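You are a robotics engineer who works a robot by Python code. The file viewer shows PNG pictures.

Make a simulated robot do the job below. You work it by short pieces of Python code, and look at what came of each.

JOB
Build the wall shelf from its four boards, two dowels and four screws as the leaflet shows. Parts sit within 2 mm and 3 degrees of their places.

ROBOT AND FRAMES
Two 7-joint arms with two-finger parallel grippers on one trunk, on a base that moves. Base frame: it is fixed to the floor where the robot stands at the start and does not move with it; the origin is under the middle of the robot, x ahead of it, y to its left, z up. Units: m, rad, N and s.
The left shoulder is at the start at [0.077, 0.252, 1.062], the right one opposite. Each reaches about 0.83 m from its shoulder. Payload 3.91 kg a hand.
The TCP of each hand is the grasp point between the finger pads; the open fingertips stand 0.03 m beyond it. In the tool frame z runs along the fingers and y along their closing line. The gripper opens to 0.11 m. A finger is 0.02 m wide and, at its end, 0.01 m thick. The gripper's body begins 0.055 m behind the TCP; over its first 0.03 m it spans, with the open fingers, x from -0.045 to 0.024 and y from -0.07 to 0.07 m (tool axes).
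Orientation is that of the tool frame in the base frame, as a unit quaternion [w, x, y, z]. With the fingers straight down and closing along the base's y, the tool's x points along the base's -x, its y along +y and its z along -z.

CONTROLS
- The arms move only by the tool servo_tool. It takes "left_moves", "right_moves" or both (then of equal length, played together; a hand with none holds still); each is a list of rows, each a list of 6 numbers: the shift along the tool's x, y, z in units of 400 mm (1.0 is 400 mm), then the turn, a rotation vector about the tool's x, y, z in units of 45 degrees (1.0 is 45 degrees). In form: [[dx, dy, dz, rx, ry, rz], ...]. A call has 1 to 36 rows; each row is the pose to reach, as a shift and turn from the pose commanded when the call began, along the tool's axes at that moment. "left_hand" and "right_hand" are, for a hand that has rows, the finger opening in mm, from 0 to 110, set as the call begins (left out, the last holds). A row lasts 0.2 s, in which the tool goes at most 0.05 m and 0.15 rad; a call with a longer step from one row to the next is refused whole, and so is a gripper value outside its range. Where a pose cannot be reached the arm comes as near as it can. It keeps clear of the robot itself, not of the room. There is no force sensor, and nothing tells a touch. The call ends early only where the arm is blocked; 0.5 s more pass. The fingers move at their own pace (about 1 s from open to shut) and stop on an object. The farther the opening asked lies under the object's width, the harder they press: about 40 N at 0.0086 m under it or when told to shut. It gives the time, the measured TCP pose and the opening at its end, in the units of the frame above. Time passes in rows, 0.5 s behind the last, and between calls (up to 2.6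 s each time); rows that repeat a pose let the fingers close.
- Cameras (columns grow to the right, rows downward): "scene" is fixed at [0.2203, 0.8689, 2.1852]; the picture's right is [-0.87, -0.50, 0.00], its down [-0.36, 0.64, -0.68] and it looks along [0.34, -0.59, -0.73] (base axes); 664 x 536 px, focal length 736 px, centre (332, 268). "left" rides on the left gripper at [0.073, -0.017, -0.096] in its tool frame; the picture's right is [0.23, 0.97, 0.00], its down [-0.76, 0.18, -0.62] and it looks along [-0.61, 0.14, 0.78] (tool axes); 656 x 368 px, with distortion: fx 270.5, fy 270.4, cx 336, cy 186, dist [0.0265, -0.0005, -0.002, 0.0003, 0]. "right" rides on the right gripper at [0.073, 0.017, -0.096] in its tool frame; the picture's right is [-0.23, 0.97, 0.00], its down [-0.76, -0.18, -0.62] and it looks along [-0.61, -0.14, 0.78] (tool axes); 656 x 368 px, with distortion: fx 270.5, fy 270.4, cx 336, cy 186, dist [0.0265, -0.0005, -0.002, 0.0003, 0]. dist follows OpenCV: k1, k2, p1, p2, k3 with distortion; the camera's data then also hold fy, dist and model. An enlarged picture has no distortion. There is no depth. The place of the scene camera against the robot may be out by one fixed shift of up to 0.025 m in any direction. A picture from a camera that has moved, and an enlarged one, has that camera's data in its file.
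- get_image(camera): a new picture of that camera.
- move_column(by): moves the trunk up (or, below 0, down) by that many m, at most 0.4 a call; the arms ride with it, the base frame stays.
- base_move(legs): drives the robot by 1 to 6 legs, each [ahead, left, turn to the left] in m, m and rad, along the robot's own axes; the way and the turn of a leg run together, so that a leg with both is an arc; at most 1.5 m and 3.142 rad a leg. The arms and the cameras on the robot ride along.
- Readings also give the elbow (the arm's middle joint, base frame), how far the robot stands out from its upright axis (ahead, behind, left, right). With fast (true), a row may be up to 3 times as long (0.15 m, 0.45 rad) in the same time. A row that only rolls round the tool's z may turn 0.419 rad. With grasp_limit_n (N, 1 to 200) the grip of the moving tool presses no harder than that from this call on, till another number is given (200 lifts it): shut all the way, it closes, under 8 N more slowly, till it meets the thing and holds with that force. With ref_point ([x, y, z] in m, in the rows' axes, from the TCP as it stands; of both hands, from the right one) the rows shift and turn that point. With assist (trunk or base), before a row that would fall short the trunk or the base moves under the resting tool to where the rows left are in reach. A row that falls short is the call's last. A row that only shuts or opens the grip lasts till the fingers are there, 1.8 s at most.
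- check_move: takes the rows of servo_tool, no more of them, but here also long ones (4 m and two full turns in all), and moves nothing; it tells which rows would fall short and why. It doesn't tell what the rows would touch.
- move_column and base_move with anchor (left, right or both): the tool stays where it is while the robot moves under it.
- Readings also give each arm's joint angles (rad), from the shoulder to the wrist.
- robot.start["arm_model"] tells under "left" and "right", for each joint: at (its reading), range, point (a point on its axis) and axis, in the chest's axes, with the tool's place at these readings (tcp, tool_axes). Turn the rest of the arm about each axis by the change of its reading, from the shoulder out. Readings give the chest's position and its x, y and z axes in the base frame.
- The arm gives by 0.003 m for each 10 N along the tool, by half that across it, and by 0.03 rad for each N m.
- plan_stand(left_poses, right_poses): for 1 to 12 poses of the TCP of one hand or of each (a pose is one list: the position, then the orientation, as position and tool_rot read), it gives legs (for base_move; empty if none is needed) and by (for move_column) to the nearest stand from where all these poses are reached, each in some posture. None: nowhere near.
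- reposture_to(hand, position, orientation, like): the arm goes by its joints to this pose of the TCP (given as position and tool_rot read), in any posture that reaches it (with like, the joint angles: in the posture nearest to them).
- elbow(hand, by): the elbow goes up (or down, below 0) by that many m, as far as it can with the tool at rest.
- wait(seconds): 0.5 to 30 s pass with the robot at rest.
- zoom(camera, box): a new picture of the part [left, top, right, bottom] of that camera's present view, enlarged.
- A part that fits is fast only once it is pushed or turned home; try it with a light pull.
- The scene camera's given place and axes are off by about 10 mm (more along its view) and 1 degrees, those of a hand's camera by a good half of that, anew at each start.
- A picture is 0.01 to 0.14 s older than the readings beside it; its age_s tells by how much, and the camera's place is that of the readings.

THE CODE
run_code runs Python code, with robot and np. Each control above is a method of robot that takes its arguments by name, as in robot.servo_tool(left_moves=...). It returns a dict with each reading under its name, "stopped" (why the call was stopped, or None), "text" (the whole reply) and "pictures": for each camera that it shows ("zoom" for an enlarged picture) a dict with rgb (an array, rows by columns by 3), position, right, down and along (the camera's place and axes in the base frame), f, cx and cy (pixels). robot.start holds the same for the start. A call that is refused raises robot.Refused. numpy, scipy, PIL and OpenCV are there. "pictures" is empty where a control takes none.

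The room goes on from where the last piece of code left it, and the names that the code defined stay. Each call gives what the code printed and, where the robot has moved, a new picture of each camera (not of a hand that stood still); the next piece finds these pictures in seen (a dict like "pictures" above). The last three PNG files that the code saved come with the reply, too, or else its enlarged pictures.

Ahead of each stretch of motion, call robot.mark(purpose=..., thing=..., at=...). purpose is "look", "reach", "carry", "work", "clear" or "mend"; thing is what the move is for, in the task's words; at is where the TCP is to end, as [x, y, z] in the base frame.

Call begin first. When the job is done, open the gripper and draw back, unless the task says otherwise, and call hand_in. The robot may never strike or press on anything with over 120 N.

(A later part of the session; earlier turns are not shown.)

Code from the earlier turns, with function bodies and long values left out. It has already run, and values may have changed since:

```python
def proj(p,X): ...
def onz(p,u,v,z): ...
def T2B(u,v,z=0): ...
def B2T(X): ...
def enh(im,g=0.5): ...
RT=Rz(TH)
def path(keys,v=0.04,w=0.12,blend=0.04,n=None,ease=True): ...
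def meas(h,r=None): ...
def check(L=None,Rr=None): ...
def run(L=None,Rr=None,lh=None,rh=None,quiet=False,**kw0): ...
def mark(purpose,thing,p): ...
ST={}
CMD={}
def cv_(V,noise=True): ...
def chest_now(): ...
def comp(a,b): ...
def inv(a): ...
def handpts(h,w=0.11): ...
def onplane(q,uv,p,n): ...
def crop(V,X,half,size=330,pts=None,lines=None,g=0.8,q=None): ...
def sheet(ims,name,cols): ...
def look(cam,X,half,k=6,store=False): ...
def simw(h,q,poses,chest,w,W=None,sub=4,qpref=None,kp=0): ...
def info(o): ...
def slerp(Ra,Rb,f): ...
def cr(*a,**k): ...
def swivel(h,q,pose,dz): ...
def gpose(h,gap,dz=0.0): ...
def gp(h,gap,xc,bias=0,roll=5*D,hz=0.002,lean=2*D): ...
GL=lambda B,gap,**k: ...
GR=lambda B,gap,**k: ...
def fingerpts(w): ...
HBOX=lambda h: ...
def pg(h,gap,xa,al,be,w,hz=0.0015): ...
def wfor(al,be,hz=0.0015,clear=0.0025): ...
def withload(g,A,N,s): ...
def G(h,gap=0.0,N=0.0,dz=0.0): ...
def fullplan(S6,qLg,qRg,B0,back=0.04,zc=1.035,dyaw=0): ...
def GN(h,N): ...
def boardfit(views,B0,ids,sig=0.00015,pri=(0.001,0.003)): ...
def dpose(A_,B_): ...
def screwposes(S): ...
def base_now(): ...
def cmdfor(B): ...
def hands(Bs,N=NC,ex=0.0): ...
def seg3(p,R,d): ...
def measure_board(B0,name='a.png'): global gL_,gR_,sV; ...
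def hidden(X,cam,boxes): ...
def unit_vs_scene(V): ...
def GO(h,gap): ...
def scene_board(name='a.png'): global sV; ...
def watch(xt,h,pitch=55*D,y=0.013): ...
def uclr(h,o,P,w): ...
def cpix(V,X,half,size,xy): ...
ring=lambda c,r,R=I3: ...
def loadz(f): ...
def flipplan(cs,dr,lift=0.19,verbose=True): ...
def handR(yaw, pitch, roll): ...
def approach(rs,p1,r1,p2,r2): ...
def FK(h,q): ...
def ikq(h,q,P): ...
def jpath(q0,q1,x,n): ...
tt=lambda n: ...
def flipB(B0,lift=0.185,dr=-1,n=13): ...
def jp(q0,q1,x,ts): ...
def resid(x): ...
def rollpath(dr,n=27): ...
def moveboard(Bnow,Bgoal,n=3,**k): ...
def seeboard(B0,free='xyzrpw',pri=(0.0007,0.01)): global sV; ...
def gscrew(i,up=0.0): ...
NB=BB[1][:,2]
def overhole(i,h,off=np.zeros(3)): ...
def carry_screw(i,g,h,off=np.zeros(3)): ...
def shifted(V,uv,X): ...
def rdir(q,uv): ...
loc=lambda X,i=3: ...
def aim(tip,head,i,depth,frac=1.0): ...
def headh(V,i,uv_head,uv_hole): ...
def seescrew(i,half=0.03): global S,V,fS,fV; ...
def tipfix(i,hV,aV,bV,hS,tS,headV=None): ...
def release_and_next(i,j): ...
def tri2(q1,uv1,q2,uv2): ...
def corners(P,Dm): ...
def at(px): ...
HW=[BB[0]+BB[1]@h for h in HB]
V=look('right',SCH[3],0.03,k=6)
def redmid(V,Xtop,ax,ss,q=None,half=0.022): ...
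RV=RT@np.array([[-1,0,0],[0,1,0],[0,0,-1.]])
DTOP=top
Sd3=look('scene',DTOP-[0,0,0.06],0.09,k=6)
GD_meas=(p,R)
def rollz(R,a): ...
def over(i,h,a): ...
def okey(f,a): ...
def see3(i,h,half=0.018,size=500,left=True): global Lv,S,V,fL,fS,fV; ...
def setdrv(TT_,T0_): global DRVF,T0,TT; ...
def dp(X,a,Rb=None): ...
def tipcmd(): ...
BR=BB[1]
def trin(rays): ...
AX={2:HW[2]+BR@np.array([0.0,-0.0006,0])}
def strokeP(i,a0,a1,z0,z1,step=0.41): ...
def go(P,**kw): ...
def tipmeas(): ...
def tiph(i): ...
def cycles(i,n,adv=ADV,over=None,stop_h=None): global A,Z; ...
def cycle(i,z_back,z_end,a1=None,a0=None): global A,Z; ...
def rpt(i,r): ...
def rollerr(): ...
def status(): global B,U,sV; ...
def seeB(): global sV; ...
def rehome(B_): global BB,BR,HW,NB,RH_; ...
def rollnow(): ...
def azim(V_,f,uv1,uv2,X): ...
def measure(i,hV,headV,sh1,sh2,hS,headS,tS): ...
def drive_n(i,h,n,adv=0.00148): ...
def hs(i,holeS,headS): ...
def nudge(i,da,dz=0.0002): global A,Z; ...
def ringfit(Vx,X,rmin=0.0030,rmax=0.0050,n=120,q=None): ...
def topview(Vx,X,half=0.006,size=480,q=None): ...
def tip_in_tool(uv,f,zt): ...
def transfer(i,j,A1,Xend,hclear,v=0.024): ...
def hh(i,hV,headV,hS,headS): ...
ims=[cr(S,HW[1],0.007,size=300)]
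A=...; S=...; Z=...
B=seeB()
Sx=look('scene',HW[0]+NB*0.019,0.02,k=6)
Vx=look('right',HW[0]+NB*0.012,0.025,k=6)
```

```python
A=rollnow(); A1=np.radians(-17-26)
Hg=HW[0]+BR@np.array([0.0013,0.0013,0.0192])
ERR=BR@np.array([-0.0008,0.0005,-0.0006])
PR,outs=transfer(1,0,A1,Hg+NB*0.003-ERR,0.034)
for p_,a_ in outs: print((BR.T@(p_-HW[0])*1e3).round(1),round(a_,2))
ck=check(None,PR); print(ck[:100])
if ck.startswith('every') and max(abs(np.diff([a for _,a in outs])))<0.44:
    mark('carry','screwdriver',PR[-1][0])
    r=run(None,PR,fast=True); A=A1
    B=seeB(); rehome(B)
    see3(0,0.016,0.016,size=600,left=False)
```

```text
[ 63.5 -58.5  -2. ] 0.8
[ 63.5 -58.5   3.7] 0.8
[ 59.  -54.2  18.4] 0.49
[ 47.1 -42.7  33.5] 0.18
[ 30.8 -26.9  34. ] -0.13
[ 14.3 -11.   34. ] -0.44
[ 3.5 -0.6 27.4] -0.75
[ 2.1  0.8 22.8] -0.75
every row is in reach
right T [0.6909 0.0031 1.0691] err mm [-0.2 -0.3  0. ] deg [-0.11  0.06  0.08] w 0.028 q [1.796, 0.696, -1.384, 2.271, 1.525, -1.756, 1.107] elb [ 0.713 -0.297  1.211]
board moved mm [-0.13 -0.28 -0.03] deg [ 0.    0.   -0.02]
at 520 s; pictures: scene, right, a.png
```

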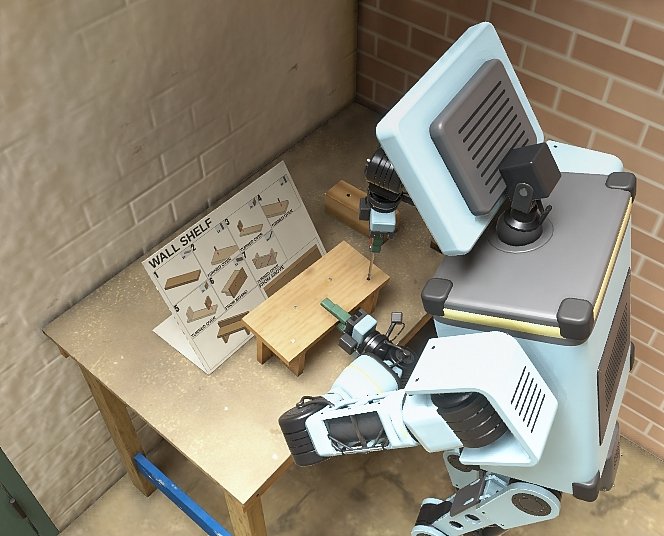

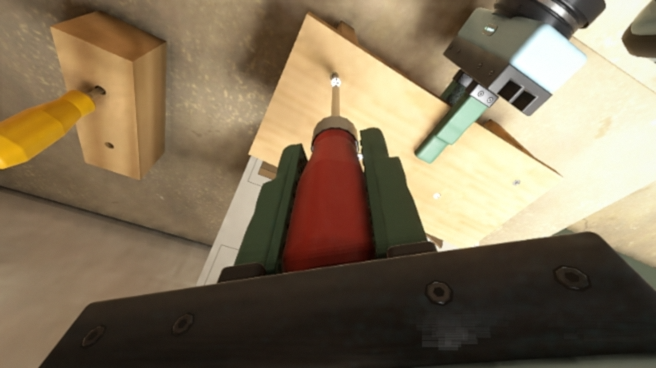

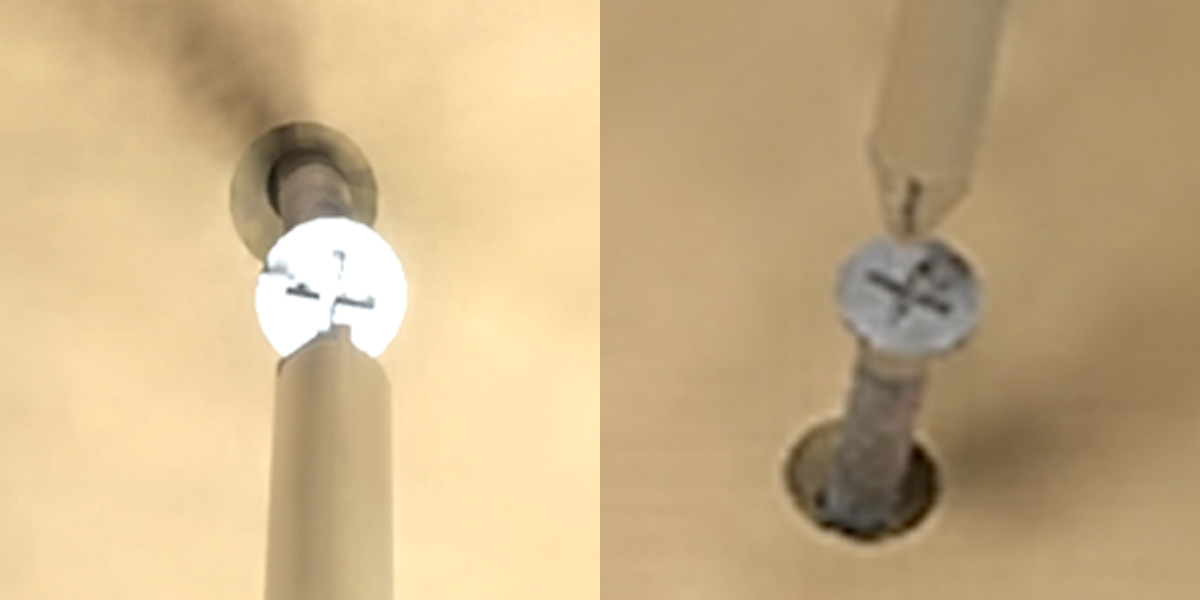

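```python
Hd,Tp,t1,t2=measure(0,(304,193),(332,294),(333,390),(330,600),(263,479),(310,294),(305,246))
ERR=Tp-tipcmd(); print(BR.T@ERR*1e3)
d=BR.T@(Tp-Hd)
if np.linalg.norm(d[:2])<0.0025 and d[2]>0.0008:
    mark('work','screw',dp(Hd-NB*0.003,A)[0])
    r=run(None,[dp(Hd+NB*0.001-ERR,A),dp(Hd-NB*0.0035-ERR,A)])
    see3(0,0.016,0.016,size=600,left=False)
```

```text
head [ 1.31  1.26 19.32] 0.25
tip [ 1.71  0.73 23.31] vs head [ 0.4  -0.53  3.99] cond 0.6 hand px [334. 328.]
tip in tool: by readings [  0.1   -0.32 135.76] by hand camera [  0.88  -0.12 136.39]
[-0.5046 -0.3161  0.4803]
right T [0.6904 0.0032 1.0622] err mm [-1.1  0.3  0.6] deg [-0.15 -0.09 -0.12] w 0.028 q [1.782, 0.698, -1.395, 2.276, 1.503, -1.747, 1.108] elb [ 0.713 -0.297  1.209]
at 521 s; pictures: scene, right, a.png
```

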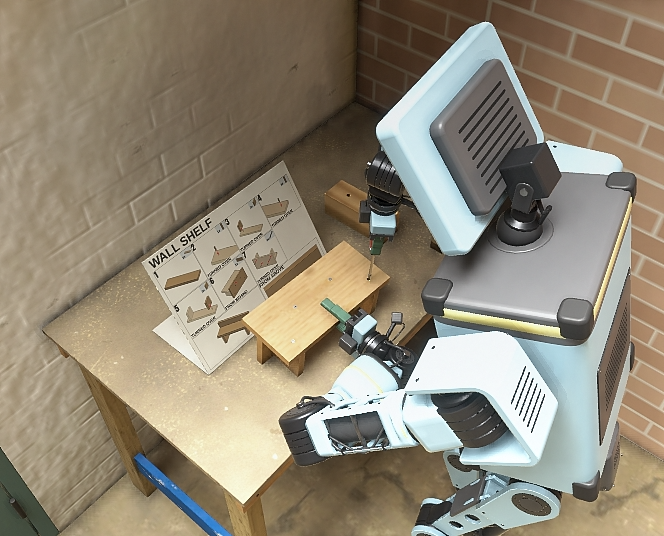

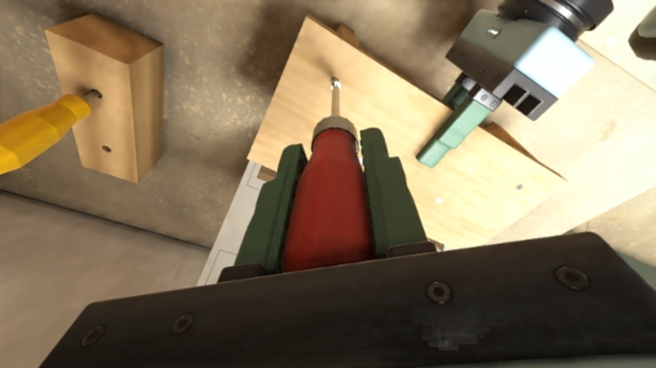

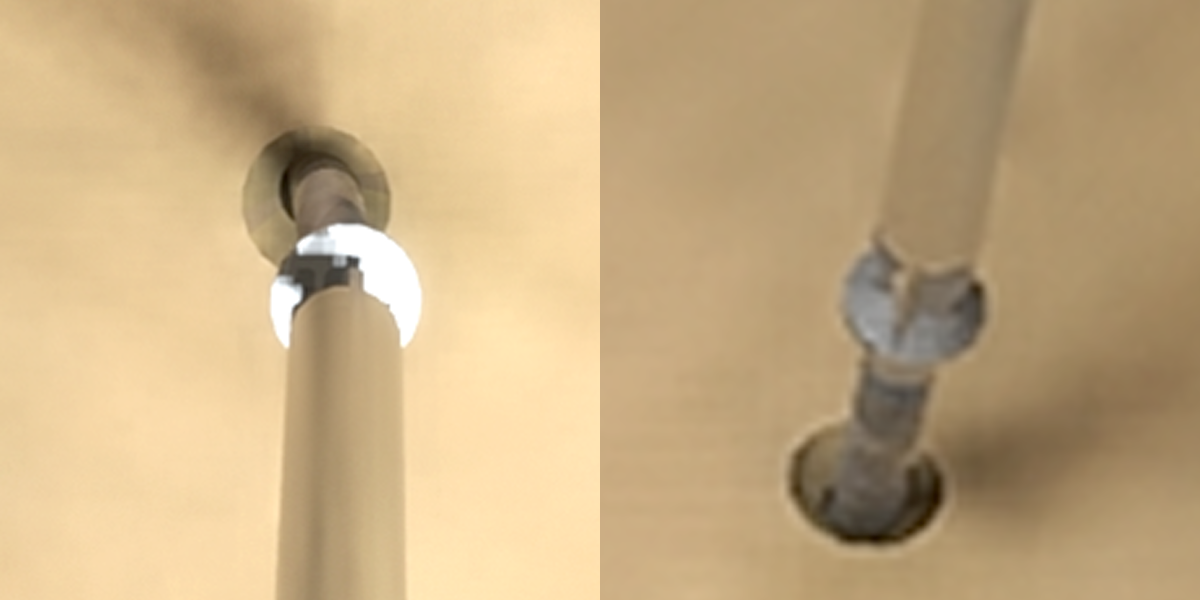

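```python
ERR=BR@np.array([0.0002,-0.0003,-0.0002])
AX[0]=HW[0]+BR@np.array([0,-0.0002,0])
AHI,ALO=1.0,-4.67
Z=0.0190-0.0027-0.0052
lean=Hd-HW[0]-NB*((Hd-HW[0])@NB)
P=[dp(AX[0]+lean*0.5+NB*(Z+0.002)-ERR,A),dp(AX[0]+lean*0.1+NB*Z-ERR,A)]+strokeP(0,A,AHI,Z,Z-0.0006)
ck=check(None,P+strokeP(0,AHI,ALO,Z,Z)); print(ck[:300])
if ck.startswith('every'):
    r=go(P,quiet=True); A=AHI; Z-=0.0006; rpt(0,r)
    h=drive_n(0,0.0184,2,adv=0.00155)
    B=seeB(); rehome(B)
    see3(0,0.010,0.016,size=600,left=False)
```

```text
every row is in reach
t 523 tip 14.37 cmd 10.50 over 3.87 lat [0.9 0.6] rollerr -0.15 w 0.0279 q [ 1.74  0.72 -1.34  2.28  1.48 -1.77  2.84]
t 529 tip 12.62 cmd 7.32 over 5.30 lat [ 0.  -0.1] rollerr -0.16 w 0.0279 q [ 1.72  0.71 -1.34  2.28  1.48 -1.78  2.84]
t 535 tip 11.52 cmd 5.60 over 5.91 lat [ 0.3 -1.1] rollerr -0.58 w 0.0277 q [ 1.7   0.71 -1.33  2.28  1.46 -1.78  2.83]
board moved mm [0.06 0.29 0.04] deg [-0.   -0.01  0.05]
at 535 s; pictures: scene, right, a.png
```

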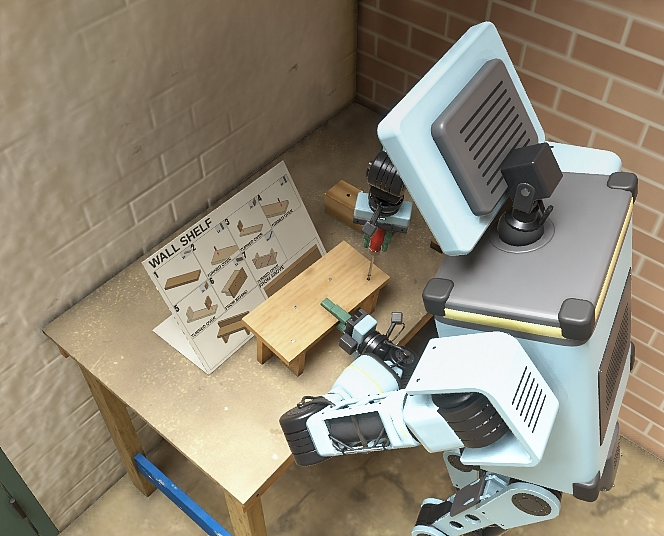

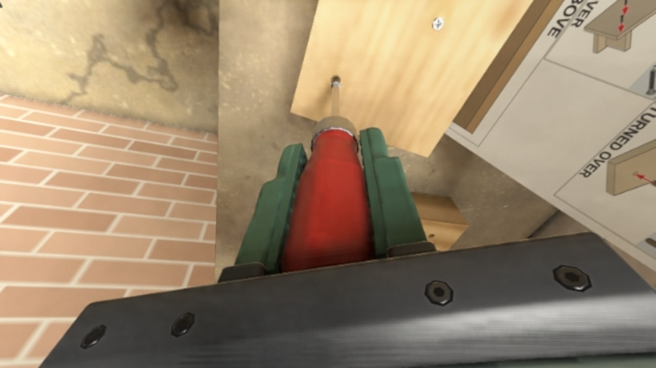

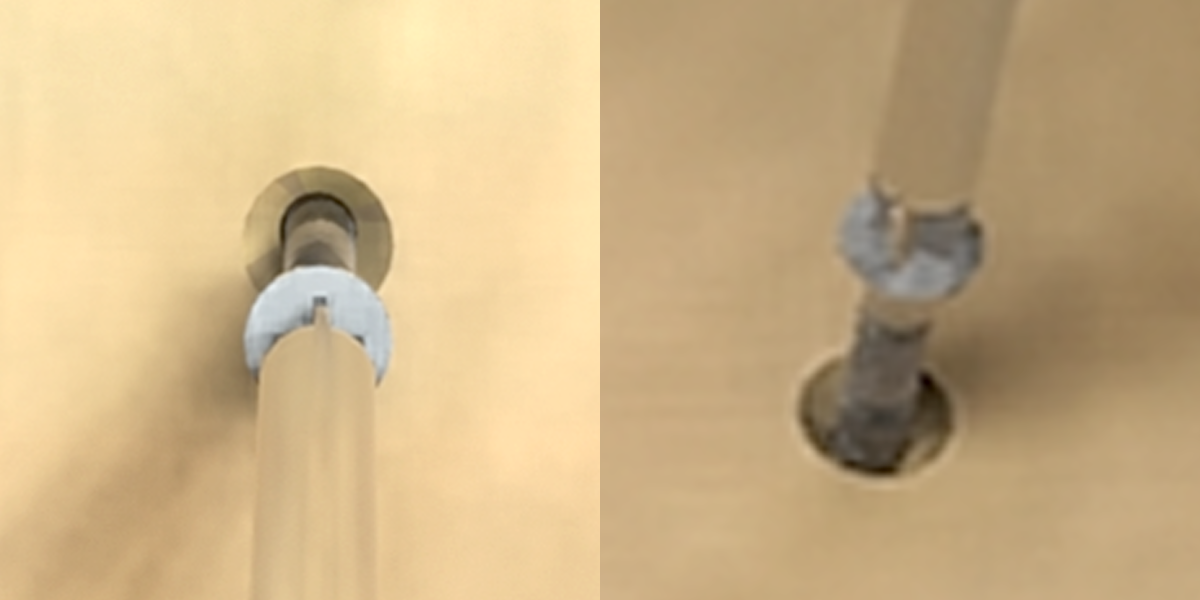

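```python
X=hh(0,(319,237),(318,338),(277,412),(311,241)); h=(X-HW[0])@NB
AX[0]=HW[0].copy()
if 0.0148<h<0.0166:
    h=drive_n(0,h,9,adv=0.00158); print(h)
    B=seeB(); rehome(B)
    see3(0,0.001,0.008,size=600,left=False)
```

```text
head [-0.72 -0.36 14.4 ] 0.3 scene only 15.4
at 535 s; pictures: none, as the robot has not moved
```

```python
h=drive_n(0,0.0155,8,adv=0.00158); print(h)
B=seeB(); rehome(B)
see3(0,0.001,0.010,size=600,left=False)
```

```text
t 542 tip 10.64 cmd 3.72 over 6.91 lat [ 0.  -1.1] rollerr -0.35 w 0.0268 q [ 1.71  0.71 -1.33  2.29  1.46 -1.78  2.83]
t 548 tip 8.77 cmd 1.78 over 6.99 lat [ 0.2 -1.4] rollerr -0.34 w 0.0267 q [ 1.7   0.72 -1.34  2.28  1.46 -1.77  2.83]
t 554 tip 7.36 cmd -0.49 over 7.86 lat [-0.5 -0.8] rollerr -0.93 w 0.0267 q [ 1.7   0.71 -1.33  2.28  1.45 -1.78  2.82]
t 560 tip 4.71 cmd -2.56 over 7.27 lat [-0.4 -1.4] rollerr -0.93 w 0.0267 q [ 1.68  0.71 -1.33  2.28  1.44 -1.78  2.82]
t 566 tip 2.69 cmd -5.17 over 7.86 lat [ 0.4 -0.4] rollerr -1.08 w 0.0267 q [ 1.68  0.71 -1.32  2.29  1.44 -1.78  2.82]
t 572 tip 2.04 cmd -7.71 over 9.75 lat [ 0.1 -1.2] rollerr -0.92 w 0.0267 q [ 1.67  0.71 -1.32  2.28  1.42 -1.78  2.81]
t 578 tip 0.24 cmd -9.37 over 9.61 lat [ 0.6 -0.6] rollerr -1.08 w 0.0267 q [ 1.66  0.71 -1.31  2.28  1.42 -1.79  2.81]
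t 584 tip -1.60 cmd -11.26 over 9.66 lat [-0.3 -0.4] rollerr -0.78 w 0.0267 q [ 1.66  0.71 -1.32  2.28  1.41 -1.79  2.81]
0.0028600000000000014
board moved mm [ 0.24 -0.05 -0.01] deg [-0.   -0.01  0.1 ]
at 584 s; pictures: scene, right, a.png
```

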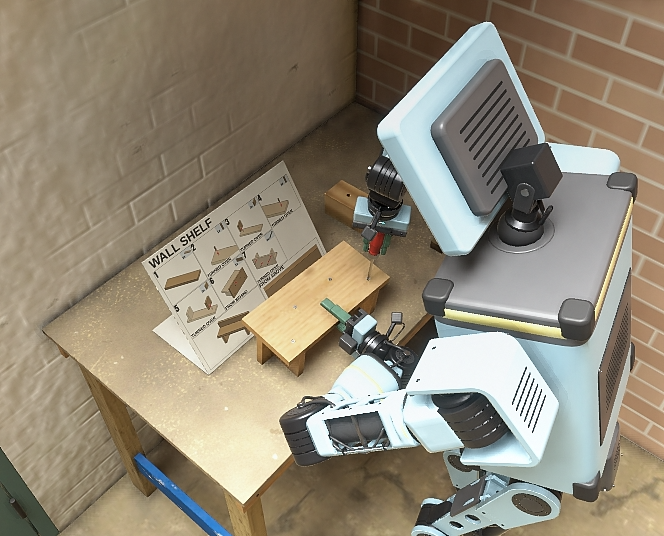

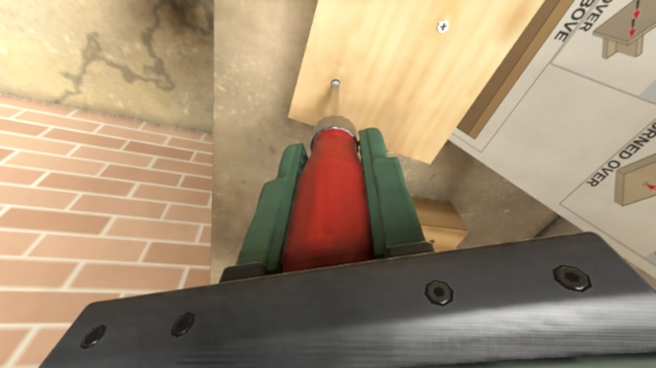

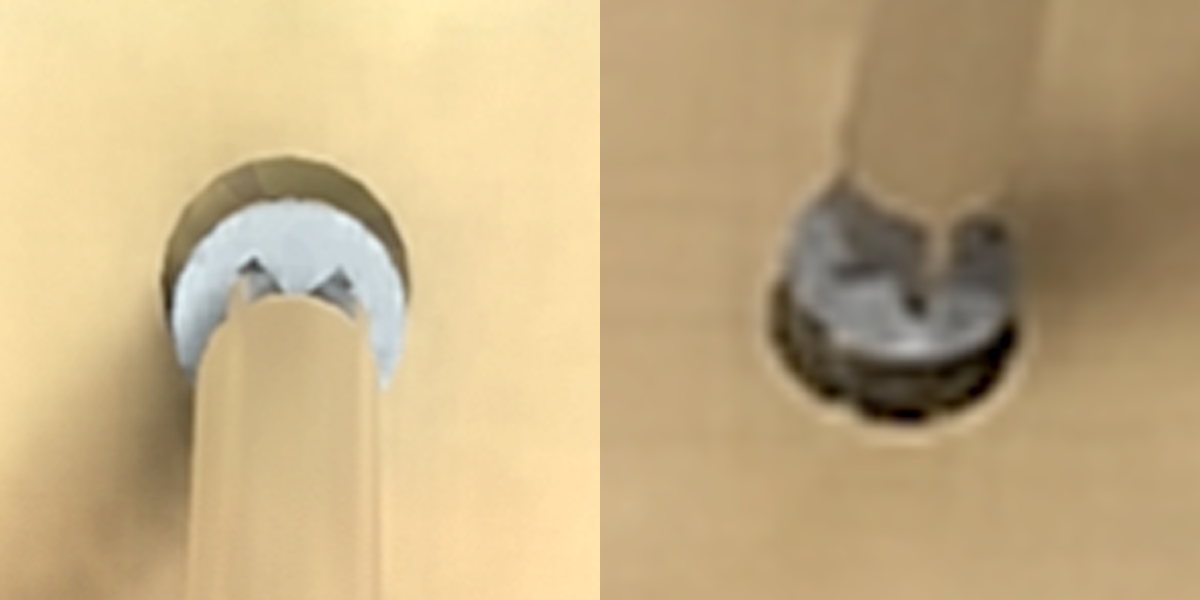

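```python
print(hs(0,(296,320),(304,266)))
zb=-0.0014-0.0105
ok=cycle(0,zb,zb-0.0016)
zb=-0.0029-0.0112
if ok: ok=cycle(0,zb,zb-0.0014)
see3(0,0.001,0.008,size=600,left=False)
```

```text
0.0030134363981715955
t 590 tip -2.72 cmd -13.50 over 10.78 lat [ 1.4 -2.1] rollerr -1.23 w 0.0267 q [ 1.64  0.71 -1.31  2.28  1.41 -1.79  2.8 ]
t 596 tip -4.08 cmd -15.50 over 11.42 lat [ 0.1 -0.3] rollerr -1.66 w 0.0267 q [ 1.63  0.71 -1.31  2.28  1.4  -1.8   2.79]
at 596 s; pictures: scene, right, a.png
```

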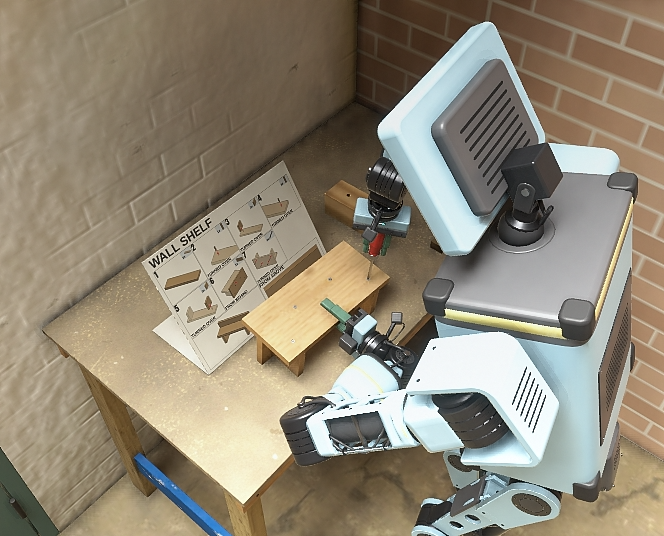

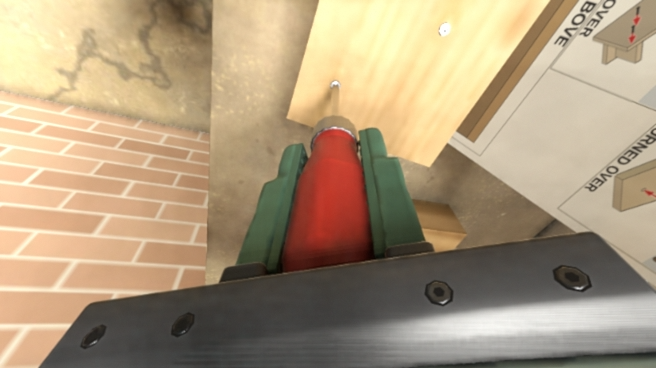

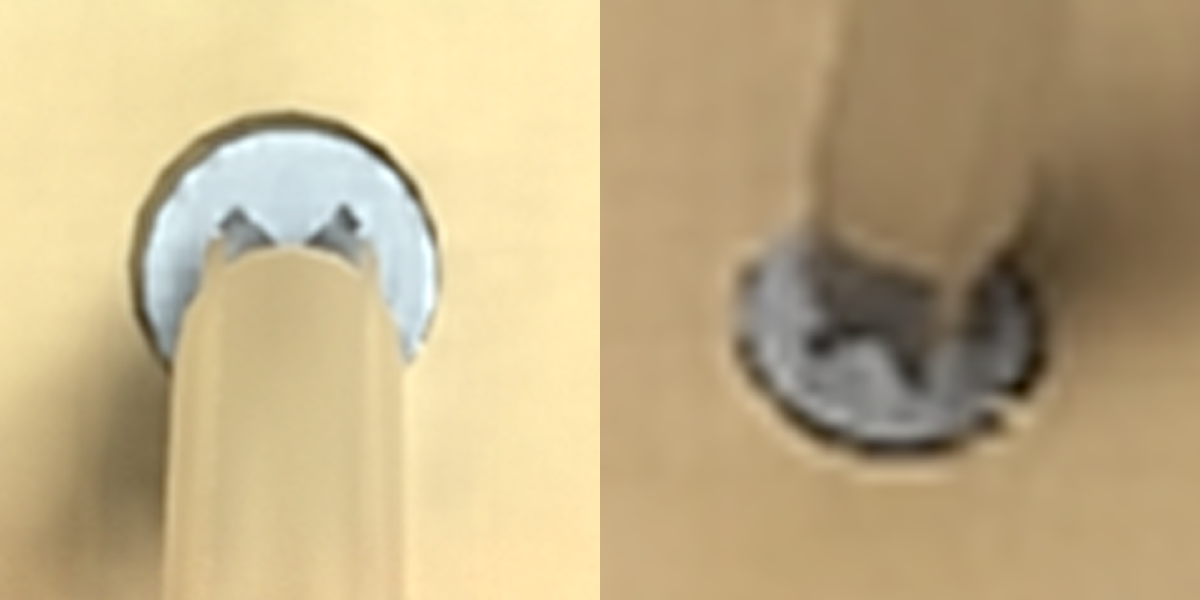

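```python
ims=[cr(S,HW[0],0.007,size=300)]
ok=cycle(0,Z-0.0005,Z-0.0007,a0=-1.0,a1=-0.3)
S=look('scene',HW[0],0.02,k=6); ims.append(cr(S,HW[0],0.007,size=300))
see3(0,0.001,0.008,size=600,left=False)
sheet(ims+[cr(V,HW[0],0.007,size=300)],'a.png',len(ims)+1)
```

```text
t 598 tip -4.19 cmd -16.20 over 12.01 lat [ 0.4 -1.7] rollerr -1.69 w 0.0266 q [ 1.71  0.71 -1.38  2.27  1.43 -1.74  1.5 ]
at 598 s; pictures: scene, right, a.png
```

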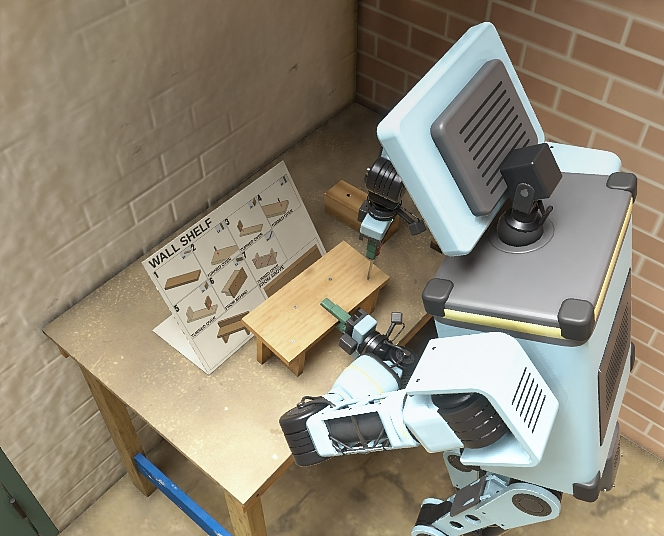

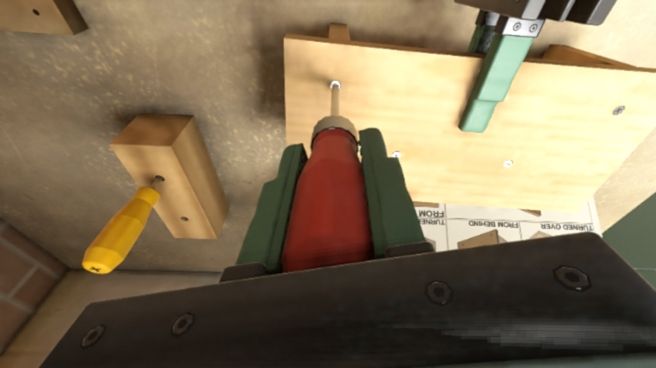

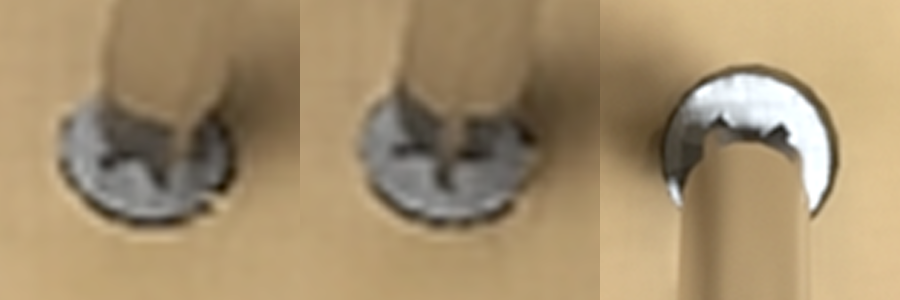

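```python
nudge(0,0.3,dz=0.0002)
```

```text
t 599 tip -2.41 cmd -16.40 over 13.99 lat [0.2 0. ] rollerr -1.15 w 0.0271 q [ 1.68  0.71 -1.36  2.28  1.42 -1.76  1.8 ]
board moved mm [-0.1  -0.29 -0.03] deg [ 0.    0.02 -0.2 ]
at 600 s; pictures: scene, right, a.png
```

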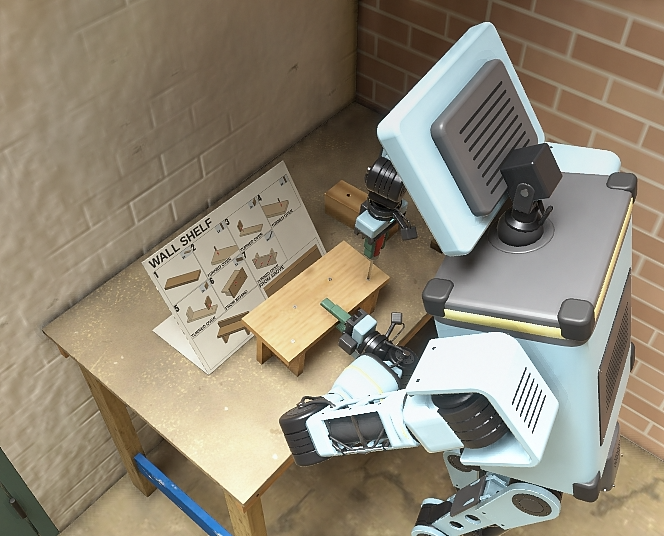

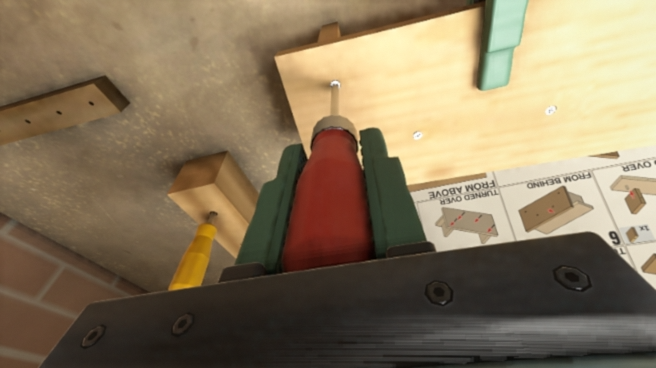

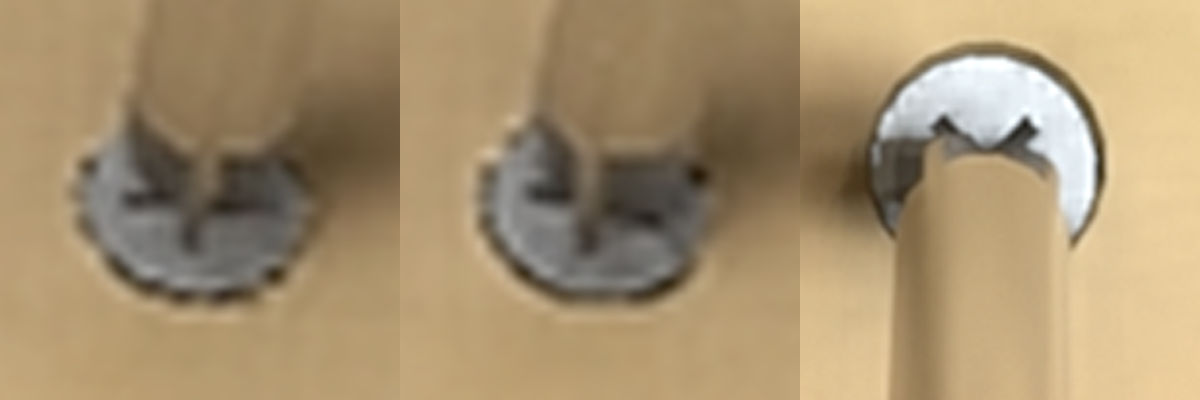

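```python
hp=np.array(handpts('right',0.03)); m=hp[:,0]>0.04; print(hp[m].round(3))
# lowest corner of the hand camera from the scene picture at the first grasp (roll as at the return)
pG,RG=GD_meas
box=[(pG+RG@np.array([x,y,z]),pG+RG@np.array([x2,y2,z2])) for (x,y,z),(x2,y2,z2) in [((0.05,-0.005,-0.075),(0.09,-0.005,-0.075)),((0.05,0.04,-0.075),(0.09,0.04,-0.075)),((0.05,-0.005,-0.075),(0.05,0.04,-0.075)),((0.09,-0.005,-0.075),(0.09,0.04,-0.075))]]
p,R=meas('right')[:2]
Sc=look('scene',p+R@np.array([0.05,0,-0.08]),0.08,k=6)
box=[(p+R@(RG.T@(a-pG)),p+R@(RG.T@(b-pG))) for a,b in box]
HD=np.r_[DTOP[:2],0.8665]
Sh=look('scene',HD,0.04,k=6)
a,fh=crop(Sh,HD,0.02,size=600,pts=[HD])
sheet([cr(Sc,p+R@np.array([0.06,0,-0.08]),0.06,size=600,lines=box),a],'a.png',2)
```

```text
[[ 0.051 -0.008 -0.13 ]
 [ 0.051 -0.008 -0.082]
 [ 0.051  0.042 -0.13 ]
 [ 0.051  0.042 -0.082]
 [ 0.098 -0.008 -0.13 ]
 [ 0.098 -0.008 -0.082]
 [ 0.098  0.042 -0.13 ]
 [ 0.098  0.042 -0.082]
 [ 0.055  0.    -0.13 ]
 [ 0.055  0.    -0.19 ]
 [ 0.055  0.    -0.24 ]
 [ 0.048  0.026 -0.13 ]
 [ 0.048  0.026 -0.19 ]
 [ 0.048  0.026 -0.24 ]
 [ 0.053 -0.015 -0.13 ]
 [ 0.053 -0.015 -0.19 ]
 [ 0.053 -0.015 -0.24 ]]
at 600 s; pictures: a.png
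```

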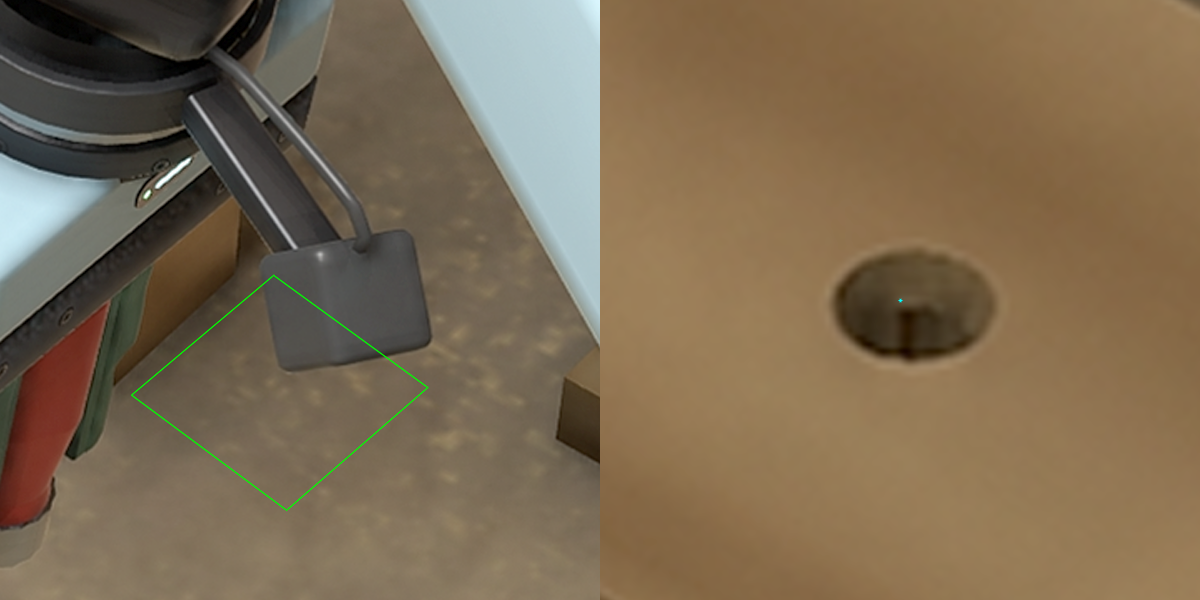

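```python
HD=onz(cv_(Sh),fh((315,305)),0.8665) if False else onplane(cv_(Sh),fh((315,305)),np.array([0,0,0.8665]),np.array([0,0,1.]))
print(B2T(HD))
A=rollnow(); t0=tipcmd(); base=t0-NB*((t0-HW[0])@NB)
Rd0=comp(CMD['right'],DRVF)[1]
def dq(X,R): return comp((X,R),inv(DRVF))
ERRD=RT@np.array([0.0015,-0.0005,-0.001])
K=[dq(base-NB*0.002,Rd0),dq(base+NB*0.025,Rd0),dq(T2B(0.80,-0.085,0.945),slerp(Rd0,RV,0.45)),dq(T2B(0.925,-0.185,0.915),RV),dq(HD+[0,0,0.025]-ERRD,RV),dq(HD+[0,0,0.006]-ERRD,RV)]
PR=[K[0]]+path(K,v=0.04,blend=0.02)
l0=CMD['left']
lend=(l0[0]+BR[:,1]*0.115+[0,0,0.02],l0[1])
PL=[l0]*3+path([l0,(l0[0]+BR[:,1]*0.075,l0[1]),lend],n=len(PR)-3,blend=0.02)
print(len(PR),check(PL,PR)[:300])
o=simw('right',ST['right_joint angles'],PR,chest_now(),0.0);print(info(o))
o=simw('left',ST['left_joint angles'],PL,chest_now(),0.0);print(info(o))
for P_ in PR: print(B2T(comp(P_,DRVF)[0]).round(3),end=' ')
print(B2T(lend[0]))
```

```text
[ 0.9498 -0.2277  0.8665]
14 every row is in reach
q [ 1.66  0.92 -1.32  1.26  1.43 -1.63  0.55] elb [ 0.673 -0.363  1.186] reach 0.553 err 0.0000 limmargin 0.21
q [ 1.07  0.24 -2.16  1.98 -1.1  -1.84 -2.94] elb [0.486 0.421 0.977] reach 0.460 err 0.0000 limmargin 0.06
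[ 0.71  -0.001  0.909] [ 0.709 -0.001  0.918] [ 0.714 -0.007  0.936] [ 0.739 -0.03   0.939] [ 0.765 -0.053  0.942] [ 0.791 -0.077  0.944] [ 0.817 -0.099  0.941] [ 0.844 -0.12   0.934] [ 0.871 -0.142  0.928] [ 0.898 -0.163  0.922] [ 0.924 -0.185  0.914] [ 0.941 -0.213  0.9  ] [ 0.948 -0.227  0.882] [ 0.948 -0.227  0.874] [0.6003 0.1255 0.9069]
at 600 s; pictures: scene
```

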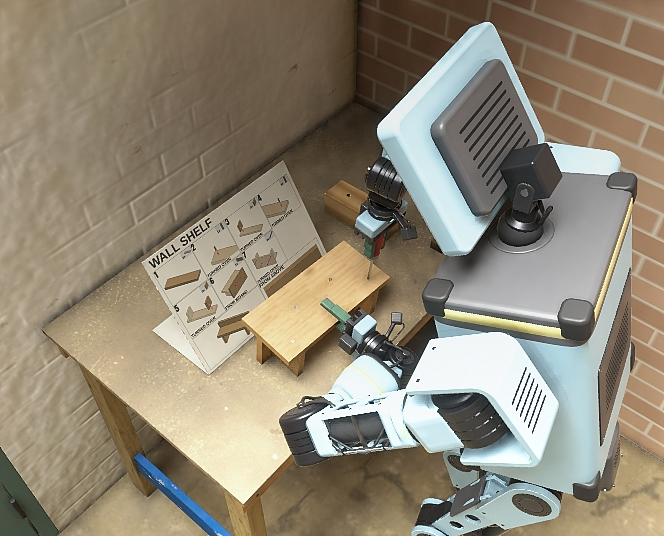

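```python
mark('carry','screwdriver',dq(np.r_[HD[:2],0.807],RV)[0])
r=run(PL,PR,lh=56)
V=look('right',HD+[0,0,0.004],0.035,k=6); S=look('scene',HD+[0,0,0.004],0.035,k=6)
a,fV=crop(V,HD+[0,0,0.004],0.016,size=600); b,fS=crop(S,HD+[0,0,0.004],0.016,size=600)
sheet([a,b],'a.png',2)
B,BTn=status()
```

```text
left T [0.6011 0.1267 0.9075] err mm [0.8 1.2 0.6] deg [-0.03 -0.36 -0.14] w 0.056 q [1.018, 0.276, -2.103, 1.977, -1.154, -1.782, -2.971] elb [0.472 0.427 0.971]
right T [ 0.9514 -0.2276  1.0102] err mm [ 2.1 -0.4  0.5] deg [ 0.03 -0.1   0.04] w 0.0274 q [1.66, 0.923, -1.316, 1.264, 1.431, -1.632, 0.555] elb [ 0.673 -0.364  1.185]
board vs place mm [ 1.09 -0.18  0.06] deg [ 0.    0.3  -2.75]
board vs place mm [ 1.09 -0.18  0.06] deg [ 0.    0.3  -2.75]
fit [0.7856 0.1131 0.8508] rv [ -3.25 -96.81  -2.88] n [189] med 0.129 moved [ 0.47 -0.46  0.71] sd [0.05 0.07 0.28]
unit moved mm [ 0.63 -0.66  0.01] deg [ 0.    0.29 -2.71] | board vs unit mm [0.44 0.5  0.06] deg [ 0.    0.   -0.04]
at 604 s; pictures: scene, right, left, a.png
```

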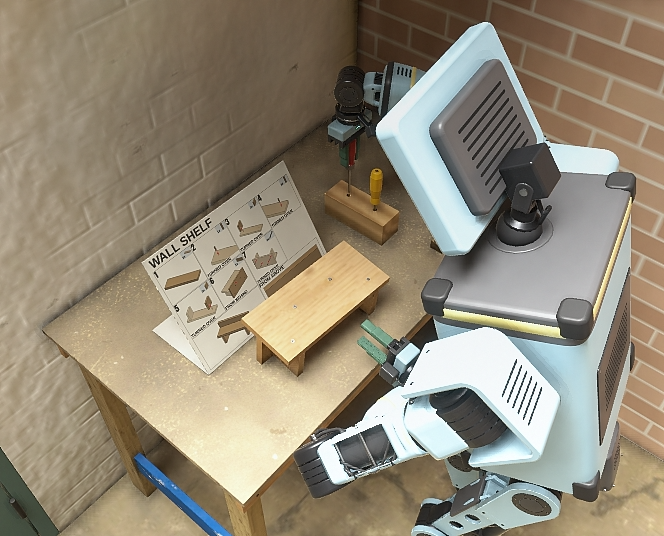

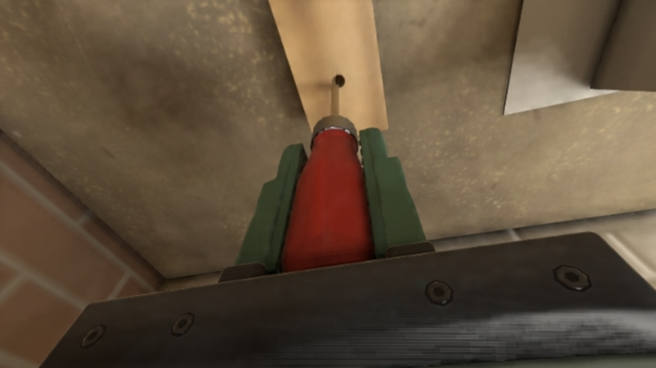

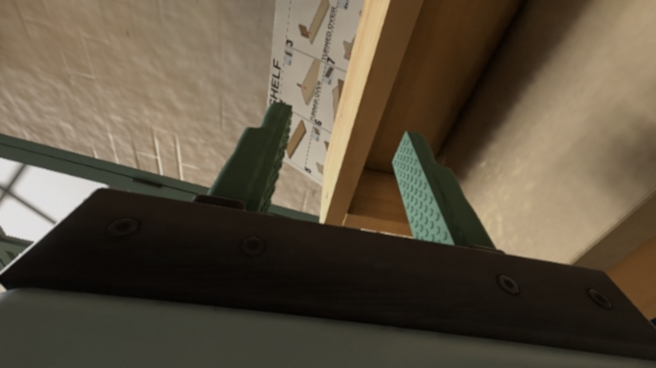

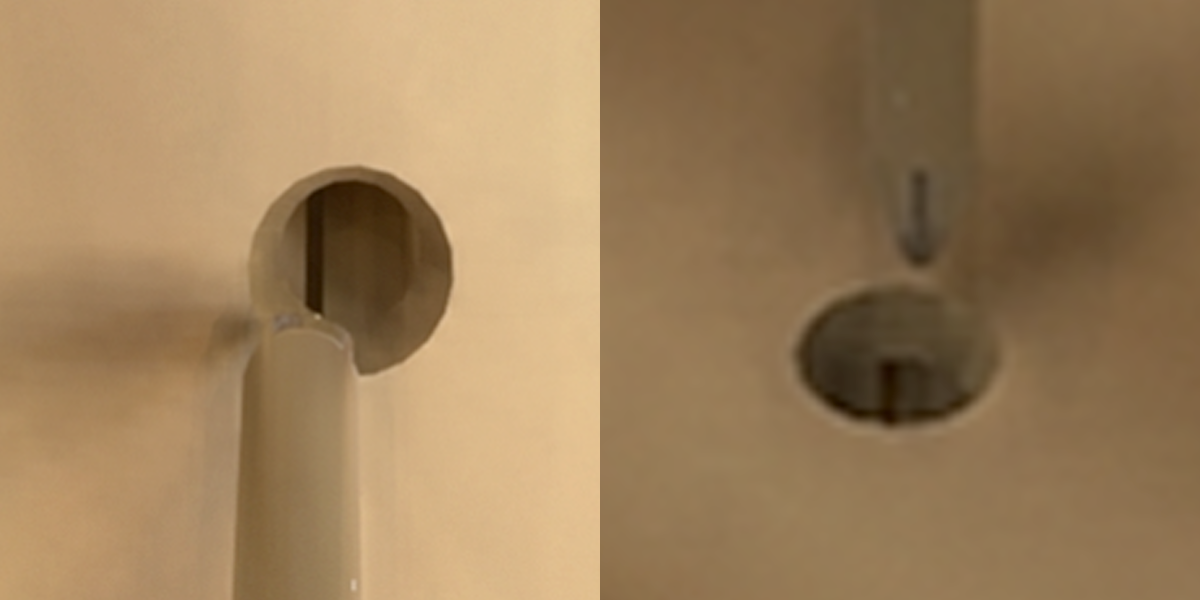

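```python
qV=shifted(V,fV((351,271)),HD); qS=shifted(S,fS((298,355)),HD)
o,d1=rdir(qV,fV((301,380)));_,d2=rdir(qV,fV((297,600)));n=np.cross(d1,d2);n/=np.linalg.norm(n)
os_,ds=rdir(qS,fS((319,268))); Tp=os_+ds*((o-os_)@n)/(ds@n)
print(RT.T@(Tp-HD)*1e3,ds@n,((proj(qV,Tp)[0]-fV((0,0)))/(fV((1,0))-fV((0,0)))[0]).round(0))
ERRD=Tp-tipcmd(); print(RT.T@ERRD*1e3)
d=RT.T@(Tp-HD)
if np.linalg.norm(d[:2])<0.005:
    r=run(None,[dq(HD+[0,0,0.002]-ERRD,RV),dq(HD-[0,0,0.005]-ERRD,RV),dq(HD-[0,0,0.014]-ERRD,RV)])
    V=look('right',HD+[0,0,0.004],0.035,k=6); S=look('scene',HD+[0,0,0.004],0.035,k=6)
    a,fV=crop(V,HD+[0,0,0.004],0.016,size=600); b,fS=crop(S,HD+[0,0,0.004],0.016,size=600)
    sheet([a,b],'a.png',2)
```

```text
[ 0.9999 -2.9473  3.6043] 0.44631488110704837 [302. 324.]
[ 2.4999 -3.4473 -3.3957]
right T [ 0.9496 -0.2241  0.9923] err mm [1.2 0.2 0.2] deg [ 0.03 -0.1   0.04] w 0.0274 q [1.627, 0.916, -1.318, 1.265, 1.421, -1.6, 0.562] elb [ 0.674 -0.361  1.178]
at 604 s; pictures: scene, right, a.png
```

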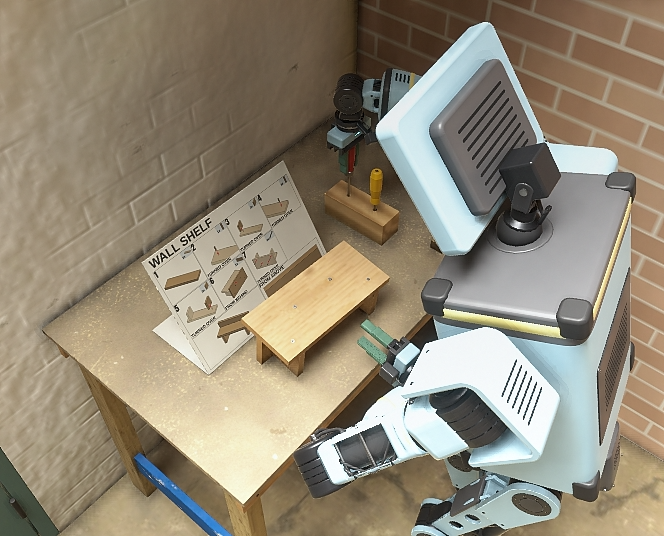

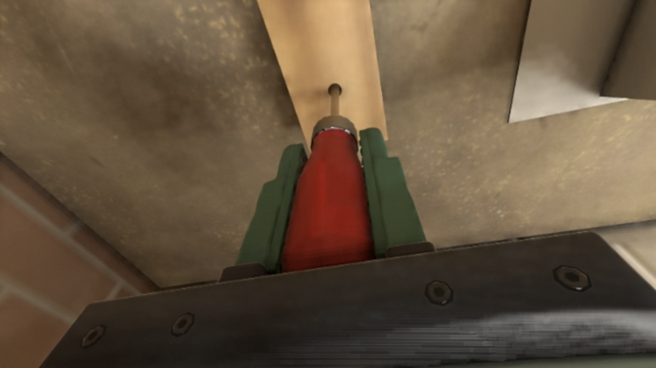

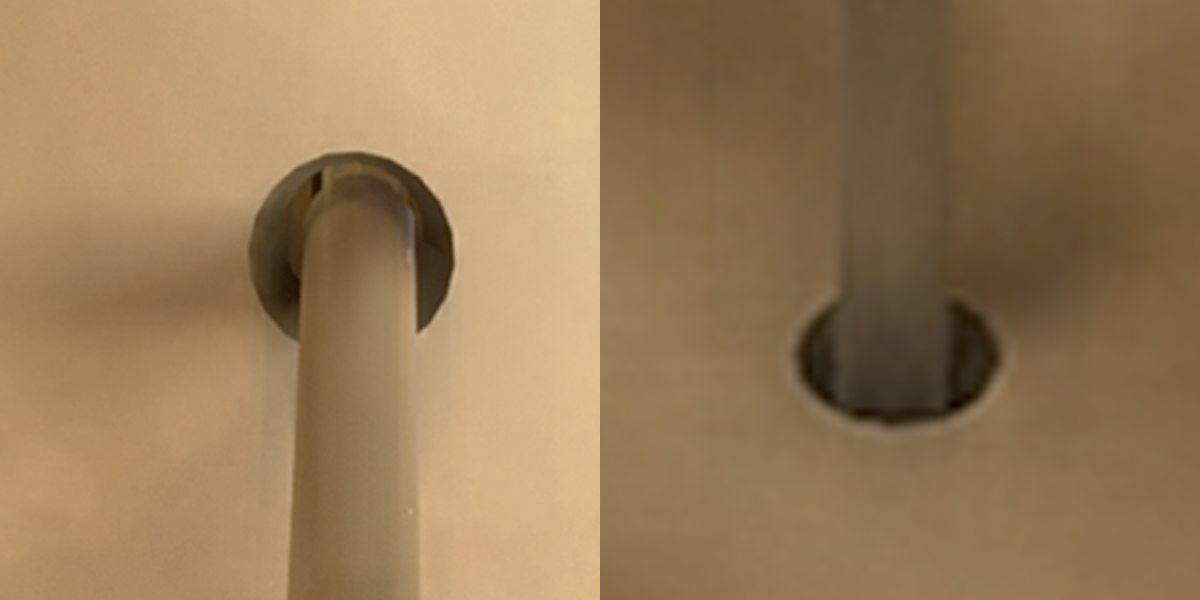

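```python
p,R=CMD['right']
e=(np.r_[p[:2],0.9432]+RT@np.array([0,-0.0004,0]),R)
r=run(None,path([(p,R),e],n=4))
Sd4=look('scene',DTOP-[0,0,0.06],0.09,k=6)
sheet([cr(Sd3,DTOP-[0,0,0.09],0.05,size=600),cr(Sd4,DTOP-[0,0,0.09],0.05,size=600)],'a.png',2)
```

```text
right T [ 0.9493 -0.2249  0.9418] err mm [ 1.  -0.2 -1.4] deg [ 0.03 -0.1   0.04] w 0.0274 q [1.567, 0.901, -1.367, 1.229, 1.414, -1.492, 0.548] elb [ 0.674 -0.357  1.161]
at 606 s; pictures: scene, right, a.png
```

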